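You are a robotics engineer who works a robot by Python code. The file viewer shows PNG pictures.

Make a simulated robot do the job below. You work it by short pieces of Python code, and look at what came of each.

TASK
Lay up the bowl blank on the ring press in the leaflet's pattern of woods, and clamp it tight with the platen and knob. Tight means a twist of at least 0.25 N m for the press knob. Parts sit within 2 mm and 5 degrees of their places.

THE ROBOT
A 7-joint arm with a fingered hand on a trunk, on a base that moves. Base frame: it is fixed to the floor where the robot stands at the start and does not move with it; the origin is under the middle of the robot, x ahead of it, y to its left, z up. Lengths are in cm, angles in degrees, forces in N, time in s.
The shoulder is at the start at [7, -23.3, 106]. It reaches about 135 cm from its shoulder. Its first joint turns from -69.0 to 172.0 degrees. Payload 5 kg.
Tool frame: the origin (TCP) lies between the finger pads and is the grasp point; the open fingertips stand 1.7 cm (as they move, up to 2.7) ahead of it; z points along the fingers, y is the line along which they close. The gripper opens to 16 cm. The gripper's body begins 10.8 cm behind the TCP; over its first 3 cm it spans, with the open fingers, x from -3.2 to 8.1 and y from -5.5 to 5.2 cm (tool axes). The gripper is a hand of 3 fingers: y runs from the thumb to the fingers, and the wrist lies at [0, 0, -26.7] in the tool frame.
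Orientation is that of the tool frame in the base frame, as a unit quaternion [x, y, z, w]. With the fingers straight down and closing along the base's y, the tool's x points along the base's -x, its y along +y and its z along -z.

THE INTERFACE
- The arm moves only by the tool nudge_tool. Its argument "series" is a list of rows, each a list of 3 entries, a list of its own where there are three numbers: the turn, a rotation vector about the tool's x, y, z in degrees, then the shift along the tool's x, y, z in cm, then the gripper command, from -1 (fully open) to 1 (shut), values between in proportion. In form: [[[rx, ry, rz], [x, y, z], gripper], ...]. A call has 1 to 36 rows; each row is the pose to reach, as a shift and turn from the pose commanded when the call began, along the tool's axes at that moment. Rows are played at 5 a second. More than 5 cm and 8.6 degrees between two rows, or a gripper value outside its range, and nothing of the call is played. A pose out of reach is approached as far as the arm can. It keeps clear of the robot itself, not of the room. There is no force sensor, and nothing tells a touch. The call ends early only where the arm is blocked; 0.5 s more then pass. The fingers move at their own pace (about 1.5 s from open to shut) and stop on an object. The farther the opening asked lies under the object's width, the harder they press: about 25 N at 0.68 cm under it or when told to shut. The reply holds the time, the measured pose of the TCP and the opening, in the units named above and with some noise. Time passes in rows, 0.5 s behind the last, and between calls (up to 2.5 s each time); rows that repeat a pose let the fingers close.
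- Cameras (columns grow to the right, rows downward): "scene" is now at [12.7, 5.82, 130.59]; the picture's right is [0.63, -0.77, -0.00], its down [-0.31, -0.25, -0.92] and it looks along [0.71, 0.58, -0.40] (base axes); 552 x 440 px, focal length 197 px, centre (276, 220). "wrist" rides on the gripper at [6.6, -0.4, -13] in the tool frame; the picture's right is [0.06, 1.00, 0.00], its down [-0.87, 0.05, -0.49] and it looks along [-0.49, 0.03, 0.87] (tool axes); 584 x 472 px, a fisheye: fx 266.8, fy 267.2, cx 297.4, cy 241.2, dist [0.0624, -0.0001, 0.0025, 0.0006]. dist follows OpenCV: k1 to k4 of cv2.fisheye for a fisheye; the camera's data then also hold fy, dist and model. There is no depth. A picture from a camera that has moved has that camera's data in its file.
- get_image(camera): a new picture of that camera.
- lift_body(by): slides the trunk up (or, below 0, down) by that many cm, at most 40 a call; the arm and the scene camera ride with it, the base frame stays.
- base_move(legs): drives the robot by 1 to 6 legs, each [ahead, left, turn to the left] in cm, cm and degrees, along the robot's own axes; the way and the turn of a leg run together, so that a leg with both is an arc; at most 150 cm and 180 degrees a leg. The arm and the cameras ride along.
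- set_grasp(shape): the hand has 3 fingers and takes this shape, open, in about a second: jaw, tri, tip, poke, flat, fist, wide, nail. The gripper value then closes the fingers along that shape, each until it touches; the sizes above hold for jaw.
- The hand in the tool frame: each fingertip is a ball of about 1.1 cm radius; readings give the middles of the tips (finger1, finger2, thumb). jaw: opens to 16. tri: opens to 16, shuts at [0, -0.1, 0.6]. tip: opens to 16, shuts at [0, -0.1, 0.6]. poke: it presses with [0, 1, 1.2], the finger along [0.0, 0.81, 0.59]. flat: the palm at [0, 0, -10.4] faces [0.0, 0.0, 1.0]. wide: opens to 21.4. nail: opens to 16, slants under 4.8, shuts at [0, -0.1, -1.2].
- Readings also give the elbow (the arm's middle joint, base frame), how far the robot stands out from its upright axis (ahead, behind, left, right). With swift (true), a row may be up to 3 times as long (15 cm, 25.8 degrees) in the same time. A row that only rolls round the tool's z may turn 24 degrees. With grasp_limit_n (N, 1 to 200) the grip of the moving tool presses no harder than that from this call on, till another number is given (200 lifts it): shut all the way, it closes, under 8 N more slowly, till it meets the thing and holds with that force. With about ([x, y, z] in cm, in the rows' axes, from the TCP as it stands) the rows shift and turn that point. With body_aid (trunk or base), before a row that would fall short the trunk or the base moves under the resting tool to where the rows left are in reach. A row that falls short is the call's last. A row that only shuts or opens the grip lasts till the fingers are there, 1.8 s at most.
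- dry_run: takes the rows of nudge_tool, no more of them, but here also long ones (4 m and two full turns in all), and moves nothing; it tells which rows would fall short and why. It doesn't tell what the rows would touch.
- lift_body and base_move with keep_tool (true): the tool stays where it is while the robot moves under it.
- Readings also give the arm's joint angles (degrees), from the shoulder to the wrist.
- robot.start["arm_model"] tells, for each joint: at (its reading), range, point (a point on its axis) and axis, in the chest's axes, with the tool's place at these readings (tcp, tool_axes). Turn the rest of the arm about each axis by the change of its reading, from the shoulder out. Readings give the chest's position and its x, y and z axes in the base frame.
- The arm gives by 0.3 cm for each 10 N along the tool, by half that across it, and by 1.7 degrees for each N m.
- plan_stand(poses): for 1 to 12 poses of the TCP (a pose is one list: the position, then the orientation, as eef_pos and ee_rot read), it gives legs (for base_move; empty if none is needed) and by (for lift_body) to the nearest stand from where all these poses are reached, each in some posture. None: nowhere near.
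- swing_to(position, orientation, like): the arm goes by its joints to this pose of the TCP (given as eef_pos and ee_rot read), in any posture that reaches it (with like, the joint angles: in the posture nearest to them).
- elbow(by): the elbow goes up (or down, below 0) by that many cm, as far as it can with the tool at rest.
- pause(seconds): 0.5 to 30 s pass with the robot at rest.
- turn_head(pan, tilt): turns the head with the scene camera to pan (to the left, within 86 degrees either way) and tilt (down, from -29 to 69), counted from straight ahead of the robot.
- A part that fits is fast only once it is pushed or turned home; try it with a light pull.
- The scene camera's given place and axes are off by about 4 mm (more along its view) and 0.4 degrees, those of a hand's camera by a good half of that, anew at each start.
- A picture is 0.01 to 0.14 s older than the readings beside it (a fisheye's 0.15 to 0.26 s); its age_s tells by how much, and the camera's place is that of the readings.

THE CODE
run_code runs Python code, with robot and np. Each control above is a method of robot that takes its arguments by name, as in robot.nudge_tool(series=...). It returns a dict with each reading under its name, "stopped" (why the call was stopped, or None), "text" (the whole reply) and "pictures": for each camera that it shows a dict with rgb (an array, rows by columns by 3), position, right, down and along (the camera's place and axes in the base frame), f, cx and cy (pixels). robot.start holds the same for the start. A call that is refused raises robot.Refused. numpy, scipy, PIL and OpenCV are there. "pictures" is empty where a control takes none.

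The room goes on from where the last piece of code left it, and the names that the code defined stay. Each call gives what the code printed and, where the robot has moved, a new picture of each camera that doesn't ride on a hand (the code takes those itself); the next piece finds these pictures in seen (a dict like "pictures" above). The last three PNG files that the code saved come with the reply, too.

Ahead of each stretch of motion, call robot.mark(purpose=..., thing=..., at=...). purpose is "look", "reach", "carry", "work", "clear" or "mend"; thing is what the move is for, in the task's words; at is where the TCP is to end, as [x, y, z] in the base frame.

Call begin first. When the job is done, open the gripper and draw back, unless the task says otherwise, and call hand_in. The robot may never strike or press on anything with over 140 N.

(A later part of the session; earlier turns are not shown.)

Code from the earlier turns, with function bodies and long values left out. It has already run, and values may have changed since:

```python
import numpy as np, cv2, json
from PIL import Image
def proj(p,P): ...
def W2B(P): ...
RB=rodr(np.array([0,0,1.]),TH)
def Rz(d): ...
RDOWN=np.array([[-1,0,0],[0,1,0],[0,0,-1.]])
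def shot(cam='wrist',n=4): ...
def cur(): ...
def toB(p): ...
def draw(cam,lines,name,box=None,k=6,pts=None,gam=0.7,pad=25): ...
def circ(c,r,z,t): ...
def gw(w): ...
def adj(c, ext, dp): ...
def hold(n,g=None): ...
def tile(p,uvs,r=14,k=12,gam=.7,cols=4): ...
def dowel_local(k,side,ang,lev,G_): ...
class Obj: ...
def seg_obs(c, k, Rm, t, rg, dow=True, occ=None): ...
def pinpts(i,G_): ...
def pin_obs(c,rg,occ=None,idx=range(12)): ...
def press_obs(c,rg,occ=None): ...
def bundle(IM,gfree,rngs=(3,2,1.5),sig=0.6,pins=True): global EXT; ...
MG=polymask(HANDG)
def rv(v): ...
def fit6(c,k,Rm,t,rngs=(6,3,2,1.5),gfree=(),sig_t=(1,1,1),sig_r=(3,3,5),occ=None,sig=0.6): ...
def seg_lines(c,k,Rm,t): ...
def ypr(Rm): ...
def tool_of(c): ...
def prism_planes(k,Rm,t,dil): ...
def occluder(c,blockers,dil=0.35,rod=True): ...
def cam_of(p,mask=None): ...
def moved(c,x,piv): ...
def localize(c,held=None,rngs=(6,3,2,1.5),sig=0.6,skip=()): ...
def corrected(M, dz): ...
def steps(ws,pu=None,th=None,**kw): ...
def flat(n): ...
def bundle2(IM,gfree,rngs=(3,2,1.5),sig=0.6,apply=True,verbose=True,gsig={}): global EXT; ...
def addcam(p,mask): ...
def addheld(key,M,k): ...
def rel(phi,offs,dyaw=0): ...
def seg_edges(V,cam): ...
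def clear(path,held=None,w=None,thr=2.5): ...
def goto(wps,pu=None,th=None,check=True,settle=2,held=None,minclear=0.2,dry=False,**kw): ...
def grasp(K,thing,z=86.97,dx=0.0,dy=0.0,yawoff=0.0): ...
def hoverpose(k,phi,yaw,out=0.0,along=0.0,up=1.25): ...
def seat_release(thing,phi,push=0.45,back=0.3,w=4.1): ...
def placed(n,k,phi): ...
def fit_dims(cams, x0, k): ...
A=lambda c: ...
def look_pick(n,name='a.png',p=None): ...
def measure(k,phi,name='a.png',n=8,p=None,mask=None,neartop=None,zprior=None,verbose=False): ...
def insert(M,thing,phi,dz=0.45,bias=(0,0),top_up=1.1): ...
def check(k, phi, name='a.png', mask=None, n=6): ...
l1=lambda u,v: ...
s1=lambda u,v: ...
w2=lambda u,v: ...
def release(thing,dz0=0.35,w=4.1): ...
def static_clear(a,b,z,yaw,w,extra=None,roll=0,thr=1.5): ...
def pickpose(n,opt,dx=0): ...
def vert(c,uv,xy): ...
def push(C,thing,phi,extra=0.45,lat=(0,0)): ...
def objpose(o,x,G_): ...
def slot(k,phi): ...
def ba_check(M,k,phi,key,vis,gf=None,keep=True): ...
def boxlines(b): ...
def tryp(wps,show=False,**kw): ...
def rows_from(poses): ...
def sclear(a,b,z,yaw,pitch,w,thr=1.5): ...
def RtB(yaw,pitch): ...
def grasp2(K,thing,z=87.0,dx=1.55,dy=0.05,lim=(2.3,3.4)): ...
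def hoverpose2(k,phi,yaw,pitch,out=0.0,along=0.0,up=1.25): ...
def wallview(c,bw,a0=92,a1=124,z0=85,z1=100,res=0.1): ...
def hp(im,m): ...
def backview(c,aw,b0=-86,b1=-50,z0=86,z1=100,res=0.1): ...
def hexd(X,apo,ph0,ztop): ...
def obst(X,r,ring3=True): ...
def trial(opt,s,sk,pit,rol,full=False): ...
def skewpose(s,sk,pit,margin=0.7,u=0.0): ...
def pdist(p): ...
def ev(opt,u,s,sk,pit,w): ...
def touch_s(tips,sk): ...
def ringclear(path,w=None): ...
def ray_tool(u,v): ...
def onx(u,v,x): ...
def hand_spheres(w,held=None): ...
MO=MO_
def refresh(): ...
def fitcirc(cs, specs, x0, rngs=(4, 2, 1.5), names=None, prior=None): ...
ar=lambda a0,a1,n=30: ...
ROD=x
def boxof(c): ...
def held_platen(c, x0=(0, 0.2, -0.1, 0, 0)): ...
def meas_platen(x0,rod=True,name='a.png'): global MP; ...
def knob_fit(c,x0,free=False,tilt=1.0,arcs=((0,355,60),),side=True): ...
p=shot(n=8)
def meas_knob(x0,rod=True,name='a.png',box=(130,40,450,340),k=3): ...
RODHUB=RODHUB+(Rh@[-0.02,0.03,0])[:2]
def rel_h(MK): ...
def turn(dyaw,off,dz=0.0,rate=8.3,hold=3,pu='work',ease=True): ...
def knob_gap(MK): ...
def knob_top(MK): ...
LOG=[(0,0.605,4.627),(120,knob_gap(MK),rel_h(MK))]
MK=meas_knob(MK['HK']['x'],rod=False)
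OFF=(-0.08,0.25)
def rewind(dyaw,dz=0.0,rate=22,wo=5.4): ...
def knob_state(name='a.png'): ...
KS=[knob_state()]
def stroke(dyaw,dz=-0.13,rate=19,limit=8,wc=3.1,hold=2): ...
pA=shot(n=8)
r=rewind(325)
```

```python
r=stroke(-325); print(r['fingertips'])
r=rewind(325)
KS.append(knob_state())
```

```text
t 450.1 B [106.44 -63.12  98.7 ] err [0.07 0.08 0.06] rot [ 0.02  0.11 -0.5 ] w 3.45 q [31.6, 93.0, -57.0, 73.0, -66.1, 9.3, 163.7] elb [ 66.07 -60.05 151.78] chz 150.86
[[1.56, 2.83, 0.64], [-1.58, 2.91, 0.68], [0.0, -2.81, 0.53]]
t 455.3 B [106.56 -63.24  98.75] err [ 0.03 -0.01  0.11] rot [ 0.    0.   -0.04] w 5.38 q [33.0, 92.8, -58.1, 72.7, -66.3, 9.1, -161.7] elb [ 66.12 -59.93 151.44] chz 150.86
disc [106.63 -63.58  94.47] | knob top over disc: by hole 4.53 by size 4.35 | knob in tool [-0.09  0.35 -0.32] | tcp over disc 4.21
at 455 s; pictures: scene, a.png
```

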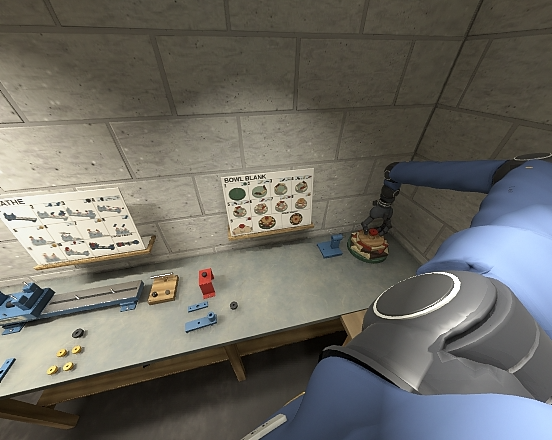

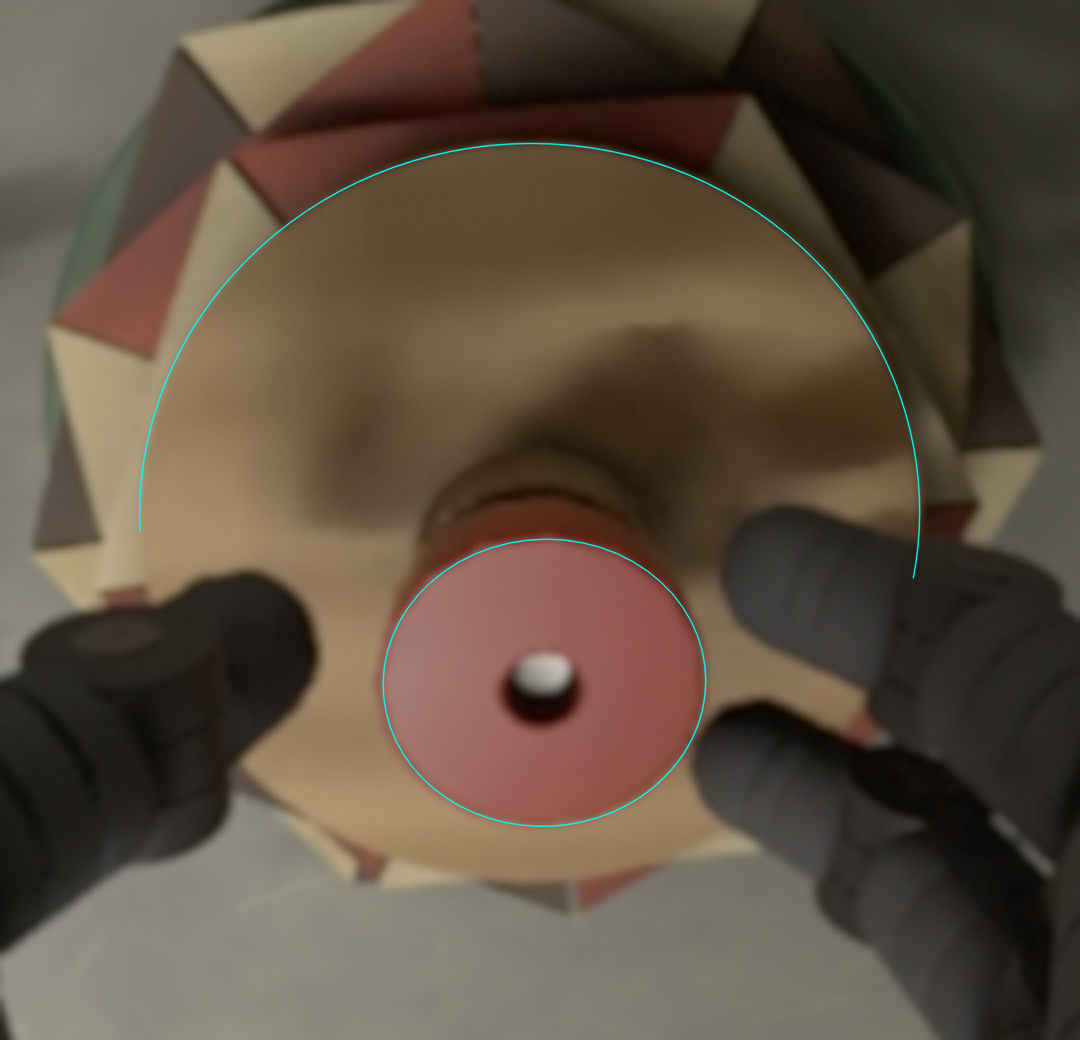

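```python
r=stroke(-325,hold=3); print(r['fingertips'])
def yaw_of(p,mask=None):
    c0=cam_of(p,np.zeros_like(MO)); Pt,Rt=tool_of(c0)
    mk=np.zeros(MO.shape,np.uint8); X=np.vstack([circ(ROD[:2]-RODHUB,7.0,z_,ar(0,360,60)) for z_ in (93.4,94.6)]); cv2.fillConvexPoly(mk,cv2.convexHull(proj(c0,X).astype(np.int32)),1)
    m=(cv2.dilate(mk,np.ones((5,5)))>0)|MO|MG|MW
    c2,i2=localize(cam_of(p,m)); Rt=tool_of(c2)[1]; y_=Rt[:,1]; yw=np.degrees(np.arctan2(-y_[0],y_[1]))
    cy=RB.T@p['cmdR'][:,1]; yc=np.degrees(np.arctan2(-cy[0],cy[1]))
    return (yw-yc+180)%360-180,i2['sd'][5],i2['rms'],c2
MW=cv2.dilate((MO|MG).astype(np.uint8),np.ones((3,31)))>0
pB=shot(n=10); print('yaw minus command now',yaw_of(pB)[:3],' at the end of the first light stroke',yaw_of(pA)[:3])
tiles=[draw(toB(p_),[],None,box=(150,150,450,310),k=4,gam=0.6) for p_ in (pA,pB)]
Image.fromarray(np.vstack(tiles)).save('a.png')
```

```text
t 461.1 B [106.4  -63.28  98.48] err [ 0.04 -0.08 -0.03] rot [ 0.13  0.1  -0.08] w 3.57 q [32.5, 92.9, -58.0, 72.8, -66.1, 9.5, 163.3] elb [ 66.09 -59.95 151.68] chz 150.86
[[1.47, 2.75, 0.58], [-1.53, 2.89, 0.6], [-0.06, -2.92, 0.37]]
yaw minus command now (np.float64(-0.45994242228630355), np.float64(0.07401999479207143), np.float64(0.33973105443704404))  at the end of the first light stroke (np.float64(-0.20258611529388304), np.float64(0.07469505695857008), np.float64(0.3374719411166062))
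at 461 s; pictures: scene, a.png
```

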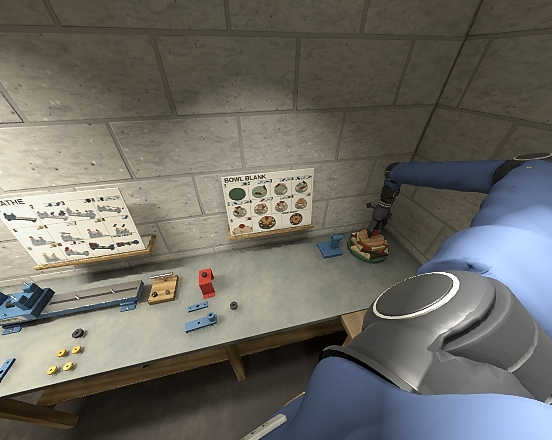

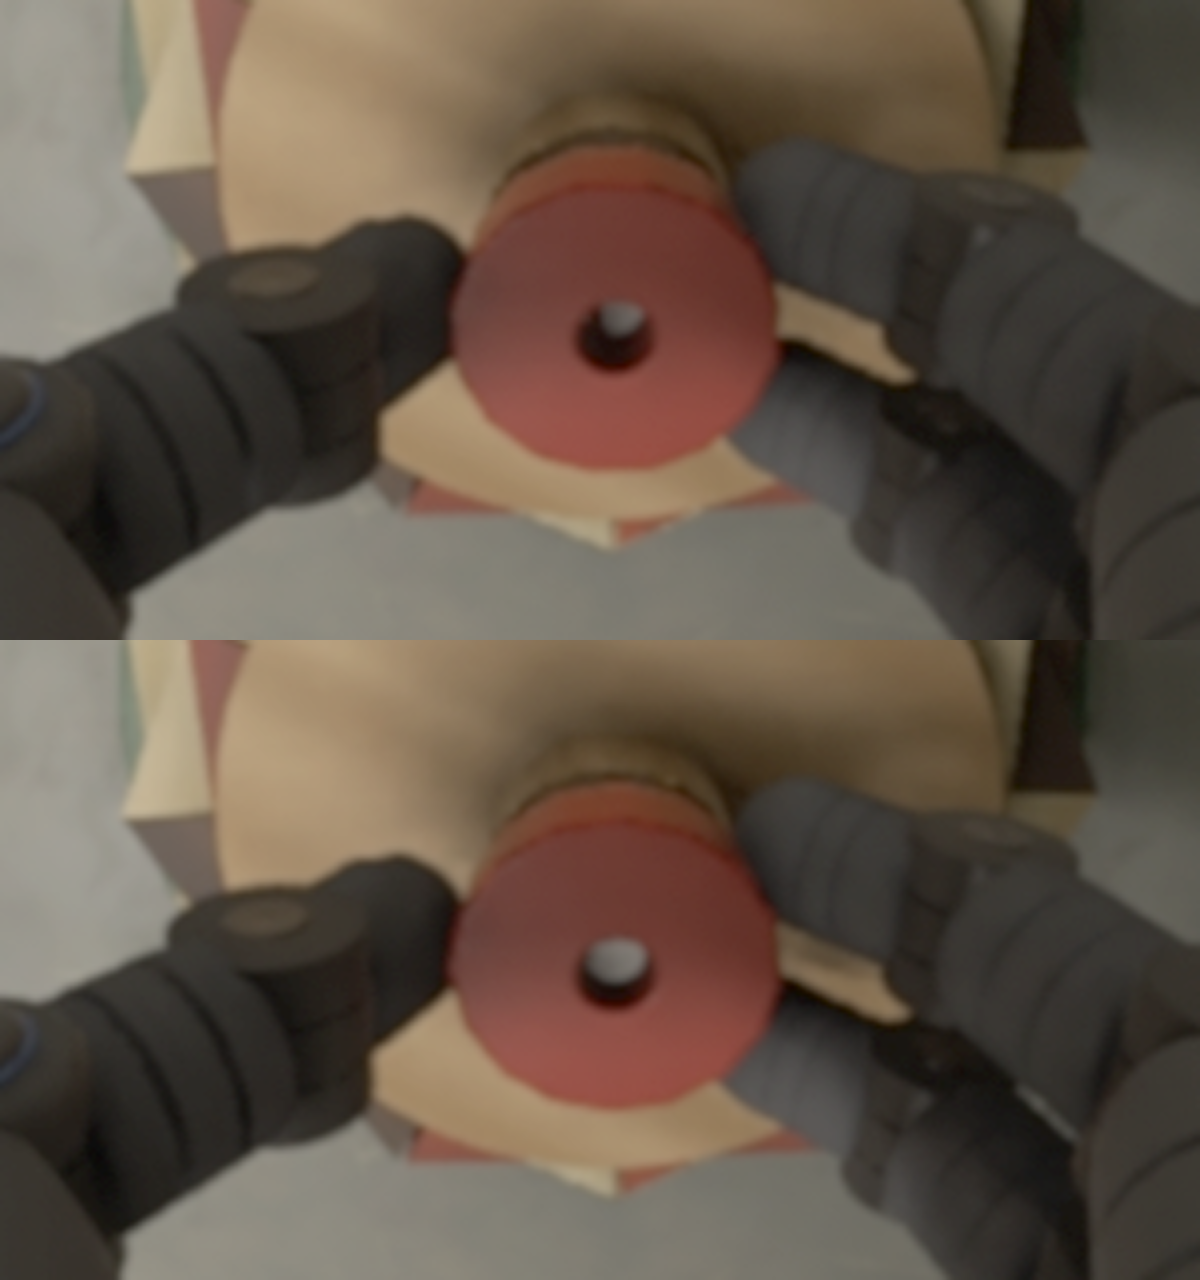

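```python
r=rewind(325)
KS.append(knob_state())
print([(round(k['ztop'],2),round(k['zs'],2)) for k in KS], yaw_of(KS[-1]['p'])[:3], yaw_of(KS[-2]['p'])[:3], yaw_of(KS[-3]['p'])[:3])
```

```text
t 465.8 B [106.5  -63.2   98.59] err [-0.02  0.03  0.08] rot [0.15 0.31 0.21] w 5.39 q [19.7, 93.1, -46.2, 72.7, -65.4, 10.2, -161.6] elb [ 66.79 -59.51 152.03] chz 150.86
disc [106.69 -63.44  94.48] | knob top over disc: by hole 4.39 by size 4.24 | knob in tool [-0.07  0.28 -0.34] | tcp over disc 4.05
[(np.float64(4.83), np.float64(4.65)), (np.float64(4.71), np.float64(4.52)), (np.float64(4.53), np.float64(4.35)), (np.float64(4.39), np.float64(4.24))] (np.float64(-0.9815777147187532), np.float64(0.07394254388926494), np.float64(0.33333394315959747)) (np.float64(-0.096224373974934), np.float64(0.07423800408712468), np.float64(0.30434287791036657)) (np.float64(0.16395289052732664), np.float64(0.07601722413135827), np.float64(0.30658464849158307))
at 466 s; pictures: scene, a.png
```

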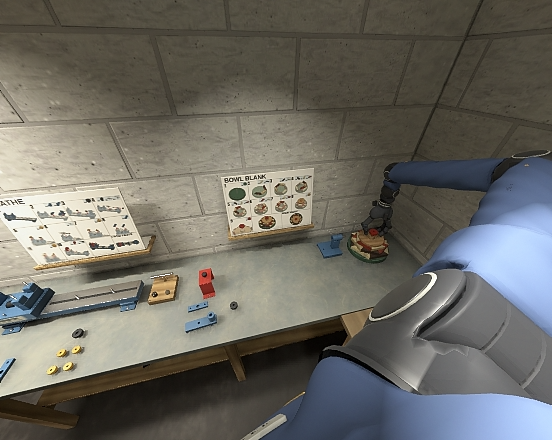

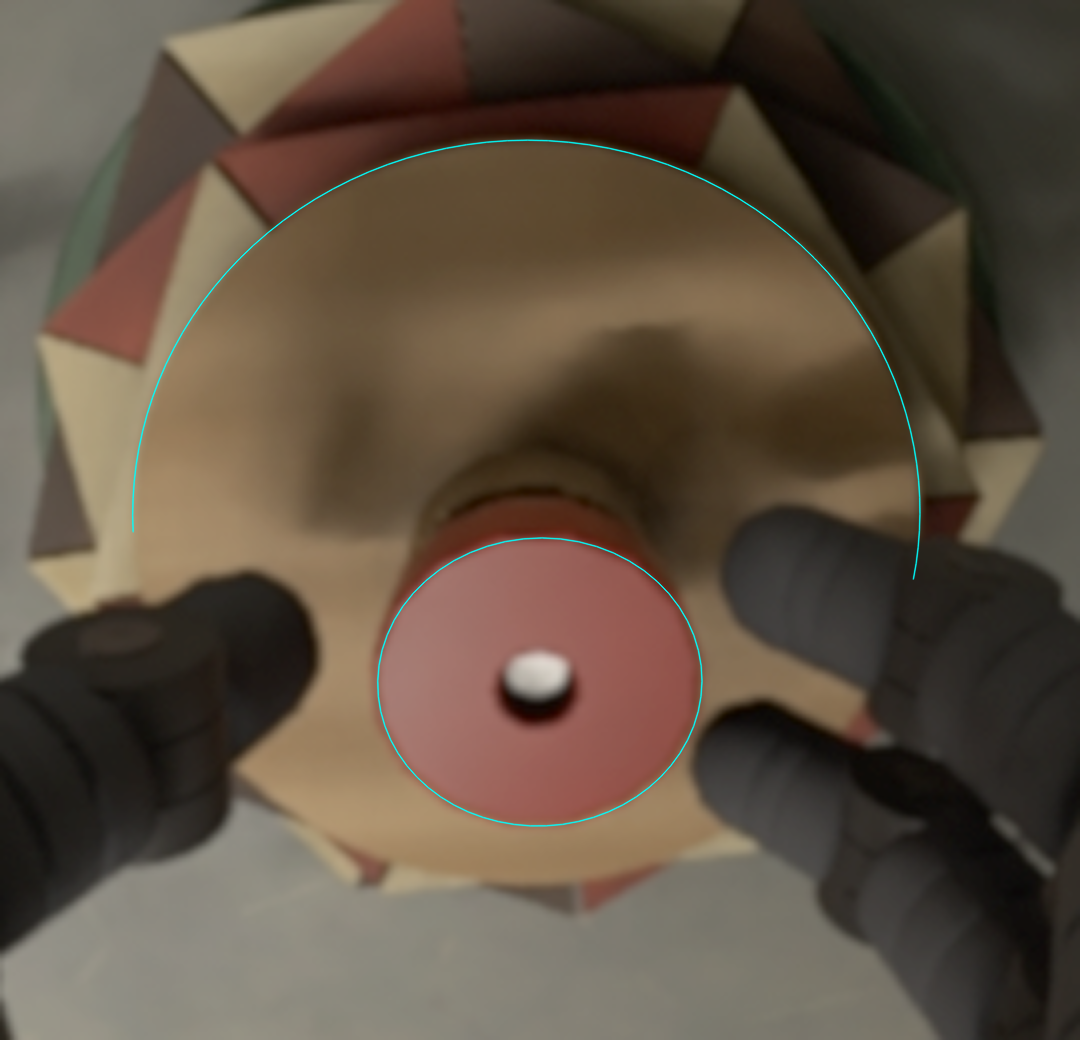

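```python
import inspect
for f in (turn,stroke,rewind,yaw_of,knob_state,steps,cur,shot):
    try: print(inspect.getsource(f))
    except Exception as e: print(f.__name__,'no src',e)
print(cur())
p=shot('wrist','w_now')
print(yaw_of(p)[:3])
```

```text
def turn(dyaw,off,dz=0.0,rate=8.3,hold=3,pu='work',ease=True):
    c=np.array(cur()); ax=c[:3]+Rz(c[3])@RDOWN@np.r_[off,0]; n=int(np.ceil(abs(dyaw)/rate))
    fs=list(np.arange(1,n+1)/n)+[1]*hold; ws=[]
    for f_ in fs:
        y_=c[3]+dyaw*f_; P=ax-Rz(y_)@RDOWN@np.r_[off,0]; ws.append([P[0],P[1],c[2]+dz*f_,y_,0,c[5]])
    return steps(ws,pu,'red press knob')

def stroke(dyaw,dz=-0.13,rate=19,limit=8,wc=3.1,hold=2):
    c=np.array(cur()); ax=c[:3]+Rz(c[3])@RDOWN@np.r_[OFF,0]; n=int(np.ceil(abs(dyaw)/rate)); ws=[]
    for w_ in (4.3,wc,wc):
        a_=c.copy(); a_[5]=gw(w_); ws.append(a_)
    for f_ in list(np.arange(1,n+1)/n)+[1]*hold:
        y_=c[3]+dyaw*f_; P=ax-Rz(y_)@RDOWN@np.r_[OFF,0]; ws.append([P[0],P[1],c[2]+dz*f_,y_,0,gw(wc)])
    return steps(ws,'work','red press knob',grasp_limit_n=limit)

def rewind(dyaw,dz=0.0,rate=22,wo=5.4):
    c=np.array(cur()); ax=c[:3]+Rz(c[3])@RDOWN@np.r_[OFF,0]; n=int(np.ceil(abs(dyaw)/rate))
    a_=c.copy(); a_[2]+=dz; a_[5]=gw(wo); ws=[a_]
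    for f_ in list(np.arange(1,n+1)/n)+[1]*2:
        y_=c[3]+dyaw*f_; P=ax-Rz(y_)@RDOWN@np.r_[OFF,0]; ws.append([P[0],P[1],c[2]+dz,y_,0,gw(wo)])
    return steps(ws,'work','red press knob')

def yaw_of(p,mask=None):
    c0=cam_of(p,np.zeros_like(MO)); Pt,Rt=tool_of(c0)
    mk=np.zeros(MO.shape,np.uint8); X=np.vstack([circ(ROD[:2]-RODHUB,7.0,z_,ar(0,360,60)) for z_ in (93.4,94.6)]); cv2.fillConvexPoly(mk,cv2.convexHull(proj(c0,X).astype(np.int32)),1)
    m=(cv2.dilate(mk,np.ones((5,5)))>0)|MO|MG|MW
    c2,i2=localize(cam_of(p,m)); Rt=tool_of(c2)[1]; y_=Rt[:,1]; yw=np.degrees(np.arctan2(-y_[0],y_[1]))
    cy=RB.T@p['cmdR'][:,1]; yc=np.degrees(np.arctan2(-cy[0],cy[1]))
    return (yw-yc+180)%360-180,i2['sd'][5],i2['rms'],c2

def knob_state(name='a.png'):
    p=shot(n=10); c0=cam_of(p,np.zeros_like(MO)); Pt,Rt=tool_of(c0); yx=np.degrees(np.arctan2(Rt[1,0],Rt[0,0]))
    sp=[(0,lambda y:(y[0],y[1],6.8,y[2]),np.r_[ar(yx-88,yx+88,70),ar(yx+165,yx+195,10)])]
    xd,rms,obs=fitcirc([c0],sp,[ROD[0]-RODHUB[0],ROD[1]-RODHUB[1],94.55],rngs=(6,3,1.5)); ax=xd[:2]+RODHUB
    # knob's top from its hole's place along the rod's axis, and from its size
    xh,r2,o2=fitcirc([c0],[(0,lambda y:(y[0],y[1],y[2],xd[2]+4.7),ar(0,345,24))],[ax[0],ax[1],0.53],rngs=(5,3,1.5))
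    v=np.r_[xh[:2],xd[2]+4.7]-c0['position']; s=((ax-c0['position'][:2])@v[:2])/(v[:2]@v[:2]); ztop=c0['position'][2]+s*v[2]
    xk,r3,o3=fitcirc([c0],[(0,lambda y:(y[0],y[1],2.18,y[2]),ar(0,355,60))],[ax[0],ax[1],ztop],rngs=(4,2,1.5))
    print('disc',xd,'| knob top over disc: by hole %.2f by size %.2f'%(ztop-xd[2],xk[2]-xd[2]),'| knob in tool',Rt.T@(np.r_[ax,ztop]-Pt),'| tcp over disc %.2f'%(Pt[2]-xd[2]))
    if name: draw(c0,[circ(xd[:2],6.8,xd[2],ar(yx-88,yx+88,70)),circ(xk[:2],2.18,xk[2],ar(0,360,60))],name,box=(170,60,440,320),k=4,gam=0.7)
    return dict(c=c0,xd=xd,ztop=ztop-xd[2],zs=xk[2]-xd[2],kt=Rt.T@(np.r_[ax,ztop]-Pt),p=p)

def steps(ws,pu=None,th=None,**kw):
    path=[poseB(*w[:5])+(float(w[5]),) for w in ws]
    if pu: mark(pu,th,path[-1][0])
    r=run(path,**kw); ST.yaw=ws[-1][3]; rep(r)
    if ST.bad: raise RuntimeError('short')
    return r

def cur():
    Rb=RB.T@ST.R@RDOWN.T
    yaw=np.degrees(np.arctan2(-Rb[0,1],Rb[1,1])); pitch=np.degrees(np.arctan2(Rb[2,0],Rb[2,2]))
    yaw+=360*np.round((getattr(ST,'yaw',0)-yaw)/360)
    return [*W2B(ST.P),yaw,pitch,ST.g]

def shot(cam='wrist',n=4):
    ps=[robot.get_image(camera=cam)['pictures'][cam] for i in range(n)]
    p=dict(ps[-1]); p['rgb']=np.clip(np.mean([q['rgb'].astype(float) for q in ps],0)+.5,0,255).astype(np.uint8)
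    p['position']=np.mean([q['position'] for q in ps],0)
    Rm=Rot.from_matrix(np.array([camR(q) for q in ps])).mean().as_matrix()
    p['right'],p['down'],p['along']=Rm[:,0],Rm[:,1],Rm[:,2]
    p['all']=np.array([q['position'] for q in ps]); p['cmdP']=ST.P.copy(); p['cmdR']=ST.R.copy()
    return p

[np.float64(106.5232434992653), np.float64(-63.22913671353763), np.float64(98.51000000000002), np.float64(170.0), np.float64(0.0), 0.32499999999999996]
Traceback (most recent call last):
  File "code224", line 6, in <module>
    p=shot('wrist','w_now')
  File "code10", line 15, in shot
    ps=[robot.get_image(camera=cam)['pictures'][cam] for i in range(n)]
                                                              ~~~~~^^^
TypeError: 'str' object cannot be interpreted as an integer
at 466 s; pictures: none, as the robot has not moved
```

```python
pC=shot('wrist',10)
print(yaw_of(pC)[:3])
k=knob_state()
from PIL import Image
Image.fromarray(pC['rgb']).resize((1168,944),Image.LANCZOS).save('b.png')
```

```text
(np.float64(-0.9749139176767585), np.float64(0.07320201119017919), np.float64(0.33177643332291906))
disc [106.69 -63.44  94.48] | knob top over disc: by hole 4.38 by size 4.22 | knob in tool [-0.07  0.28 -0.34] | tcp over disc 4.04
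at 466 s; pictures: a.png, b.png
```

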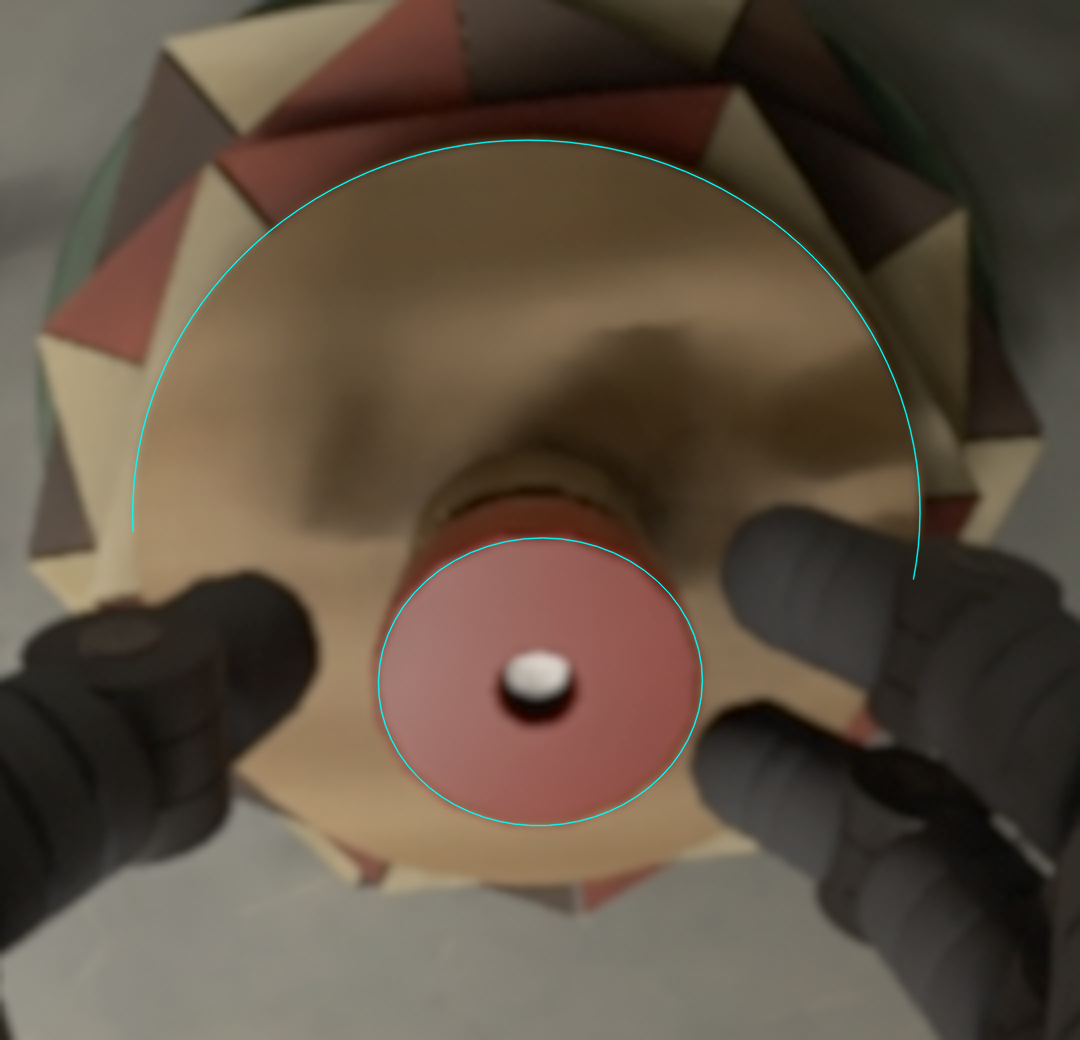

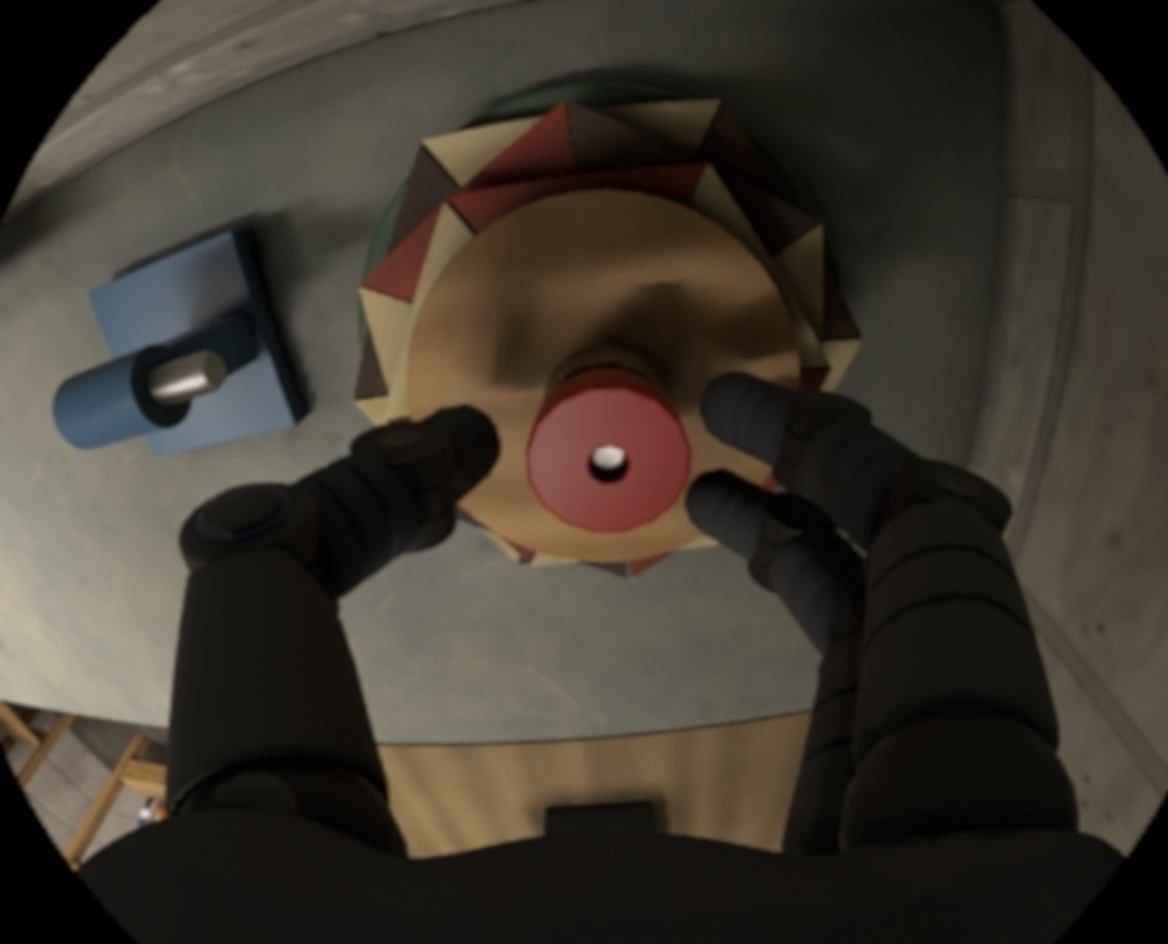

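```python
for i,k_ in enumerate(KS):
    p=k_['p']; cy=RB.T@p['cmdR'][:,1]; print(i,np.degrees(np.arctan2(-cy[0],cy[1])),W2B(p['cmdP']),p.get('age_s'))
print(pC.get('age_s'))
def g8(p): return cv2.cvtColor(p['rgb'],cv2.COLOR_RGB2GRAY).astype(np.float32)
ref=KS[-2]['p']
A=g8(ref);B=g8(pC)
im=np.dstack([A,B,B]); im=(255*(im/255)**0.6).astype(np.uint8)
Image.fromarray(im).resize((1168,944),Image.LANCZOS).save('a.png')
def sh(A,B,box):
    x0,y0,x1,y1=box; W=np.eye(2,3,dtype=np.float32)
    m=np.zeros(A.shape,np.uint8); m[y0:y1,x0:x1]=1
    try:
        cc,W=cv2.findTransformECC(A,B,W,cv2.MOTION_TRANSLATION,(3,200,1e-6),m,3); return W[:,2].round(2),round(cc,3)
    except Exception as e: return None
for j in range(len(KS)):
  A=g8(KS[j]['p'])
  print(j)
  for nm,bx in dict(tail=(20,105,160,230),ringL=(175,100,215,200),ringR=(400,100,440,190),ringT=(230,40,370,95),wall=(490,60,570,200),floor=(10,345,85,400)).items(): print('  ',nm,sh(A,B,bx))
```

```text
0 170.0 [106.52 -63.23  98.9 ] 0.212
1 170.0 [106.52 -63.23  98.77] 0.229
2 170.0 [106.52 -63.23  98.64] 0.215
3 170.0 [106.52 -63.23  98.51] 0.233
0.233
0
   tail (array([-1.65,  3.63], dtype=float32), 0.991)
   ringL (array([-2.08,  1.01], dtype=float32), 0.992)
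   ringR (array([ 2.17, -1.89], dtype=float32), 0.982)
   ringT (array([-0.88, -2.22], dtype=float32), 0.99)
   wall (array([ 3.68, -4.75], dtype=float32), 0.992)
   floor (array([3.88, 2.82], dtype=float32), 0.973)
1
   tail (array([-0.44,  5.26], dtype=float32), 0.994)
   ringL (array([-1.39,  2.88], dtype=float32), 0.991)
   ringR (array([ 0.92, -1.45], dtype=float32), 0.988)
   ringT (array([-1.58,  0.04], dtype=float32), 0.986)
   wall (array([ 2.04, -3.79], dtype=float32), 0.99)
   floor (array([4.21, 4.29], dtype=float32), 0.97)
2
   tail (array([-1.29,  3.95], dtype=float32), 0.995)
   ringL (array([-2.01,  1.78], dtype=float32), 0.993)
   ringR (array([-0.14, -2.14], dtype=float32), 0.989)
   ringT (array([-2.39, -0.78], dtype=float32), 0.989)
   wall (array([ 0.72, -4.59], dtype=float32), 0.992)
   floor (array([3.22, 3.6 ], dtype=float32), 0.978)
3
   tail (array([ 0., -0.], dtype=float32), 1.0)
   ringL (array([ 0.  , -0.01], dtype=float32), 1.0)
   ringR (array([-0.  , -0.01], dtype=float32), 1.0)
   ringT (array([ 0.01, -0.  ], dtype=float32), 1.0)
   wall (array([-0.01,  0.01], dtype=float32), 1.0)
   floor (array([ 0., -0.], dtype=float32), 1.0)
at 466 s; pictures: a.png
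```

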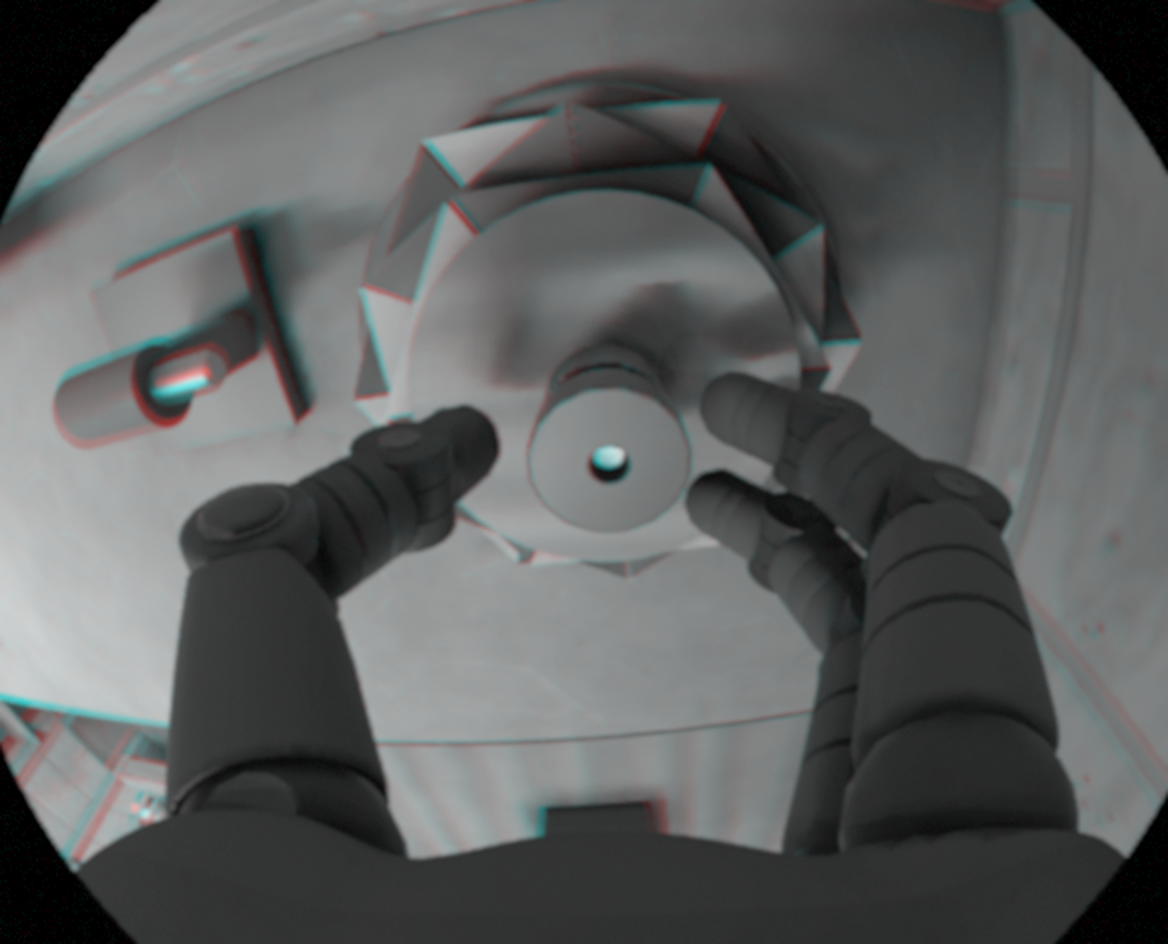

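```python
r=stroke(-160,dz=-0.06,rate=16,limit=8,hold=3)
pD=shot('wrist',10)
print(yaw_of(pD)[:3])
k=knob_state()
Image.fromarray(pD['rgb']).resize((1168,944),Image.LANCZOS).save('b.png')
print(r['text'])
```

```text
t 470.2 B [106.65 -63.6   98.58] err [0.29 0.12 0.13] rot [-0.11  0.03 -0.33] w 3.59 q [21.3, 93.3, -48.1, 72.6, -64.8, 10.2, -1.1] elb [ 66.33 -59.91 152.11] chz 150.86
(np.float64(-0.45411067377168024), np.float64(0.08303794674092077), np.float64(0.3869450798698129))
disc [106.59 -63.4   94.55] | knob top over disc: by hole 4.54 by size 4.27 | knob in tool [-0.01  0.21 -0.61] | tcp over disc 3.93
time_s: 470.2
eef_pos: [122.22, 21.97, 98.58]
ee_rot: [-0.428, 0.904, -0.001, 0.0]
gripper_width: 3.59
shape: jaw
fingertips: [[1.46, 2.82, 0.61], [-1.52, 2.73, 0.55], [0.01, -2.88, 0.44]]
joint angles: [21.3, 93.3, -48.1, 72.6, -64.8, 10.2, -1.1]
elbow: [89.36, -1.7, 152.11]
joints allow a turn about the tool's z of: [170.0, -170.0]
trunk travel left (down, up): [-89.9, 4.1]
robot x, y, heading: [12.79, 21.77, 66.6]
stands out: [50.4, 28.0, 28.0, 108.5]
chest position: [14.14, 21.69, 150.86]
chest axes: [[0.4, 0.9165, -0.0026], [-0.9165, 0.4, 0.0079], [0.0083, -0.0007, 1.0]]
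head pan, tilt: [-37.9, 38.1]
at 470 s; pictures: scene, a.png, b.png
```

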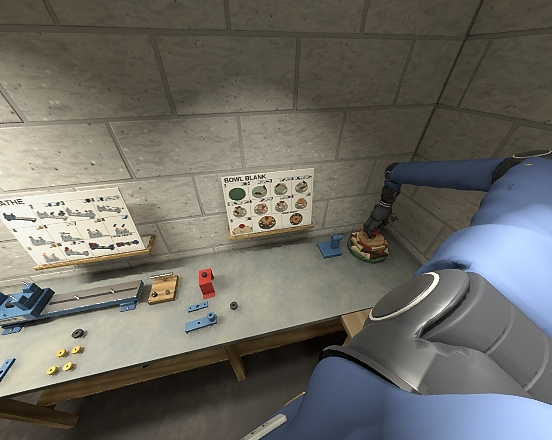

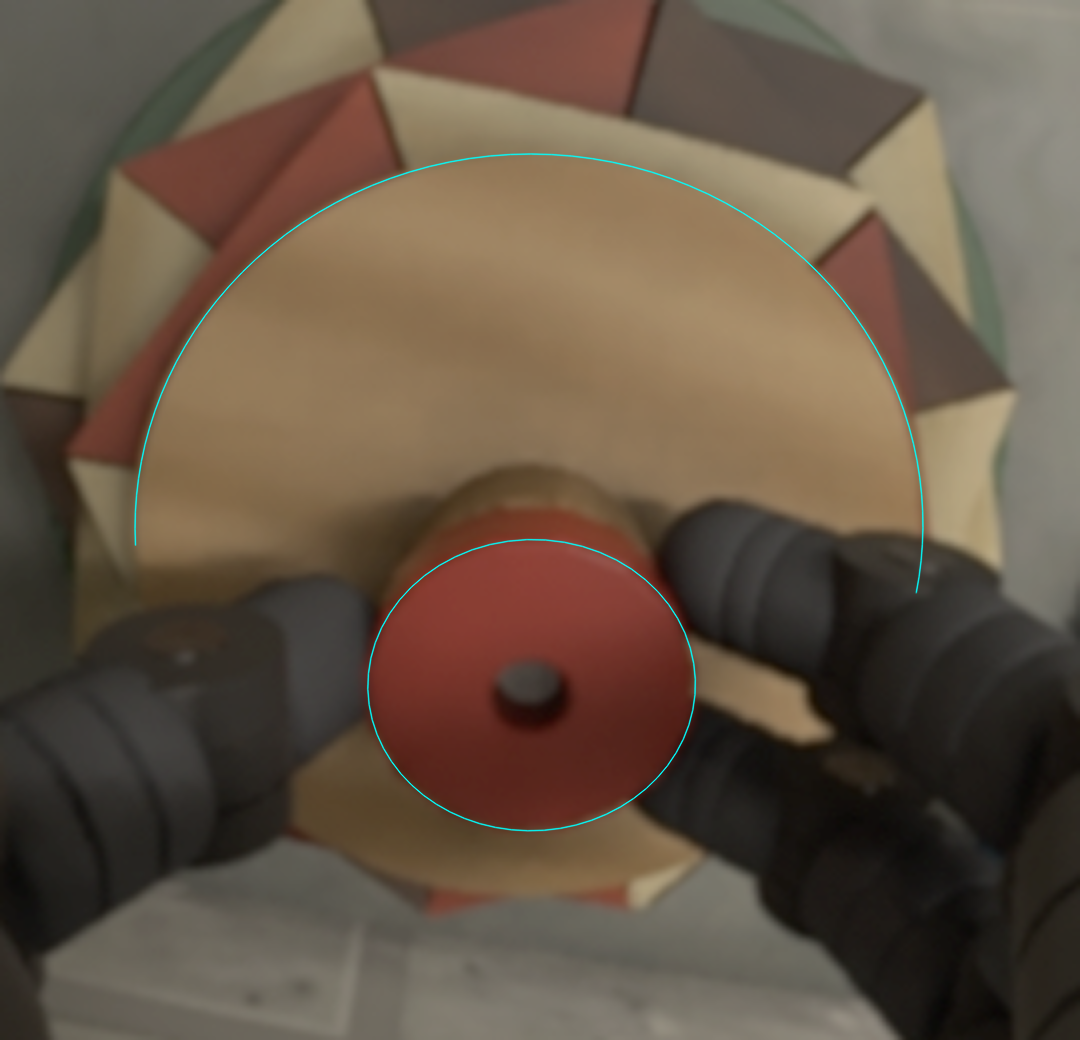

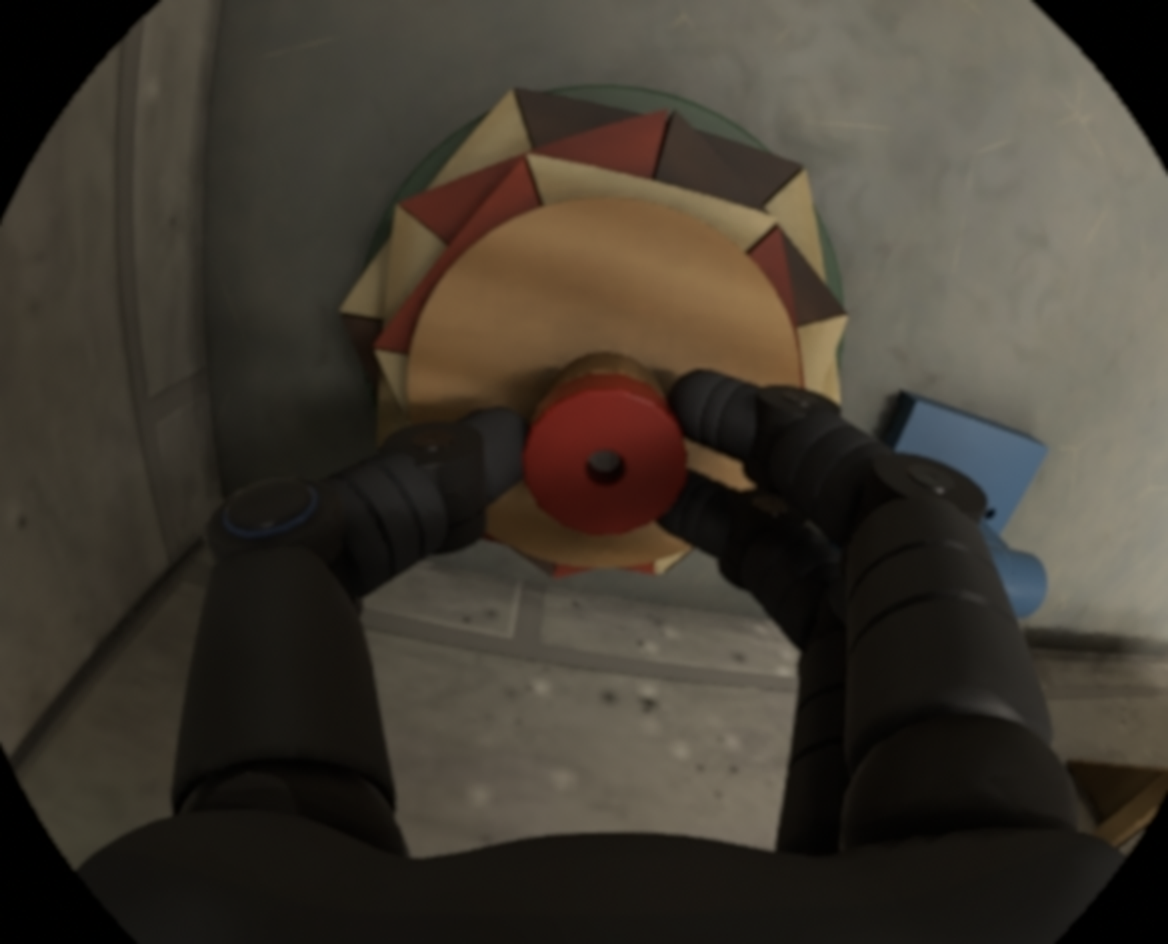

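```python
r=turn(-160,OFF,dz=-0.06,rate=16,hold=3)
pE=shot('wrist',10)
print('E',yaw_of(pE)[:3]); print('A',yaw_of(pA)[:3],'B',yaw_of(pB)[:3])
k=knob_state()
Image.fromarray(pE['rgb']).resize((1168,944),Image.LANCZOS).save('b.png')
print(r['fingertips'])
```

```text
t 472.9 B [106.58 -63.12  98.52] err [0.24 0.09 0.13] rot [-0.11  0.01  0.2 ] w 3.48 q [24.0, 93.1, -50.2, 73.0, -65.3, 9.8, 158.6] elb [ 66.52 -59.89 151.76] chz 150.86
E (np.float64(0.2798182886566849), np.float64(0.0760174736650174), np.float64(0.3362370938819476))
A (np.float64(-0.20258611529388304), np.float64(0.07469505695857008), np.float64(0.3374719411166062)) B (np.float64(-0.45994242228630355), np.float64(0.07401999479207143), np.float64(0.33973105443704404))
disc [106.58 -63.71  94.46] | knob top over disc: by hole 4.29 by size 4.23 | knob in tool [-0.53  0.3  -0.37] | tcp over disc 3.92
[[1.52, 2.69, 0.57], [-1.51, 2.98, 0.52], [-0.03, -2.79, 0.49]]
at 473 s; pictures: scene, a.png, b.png
```

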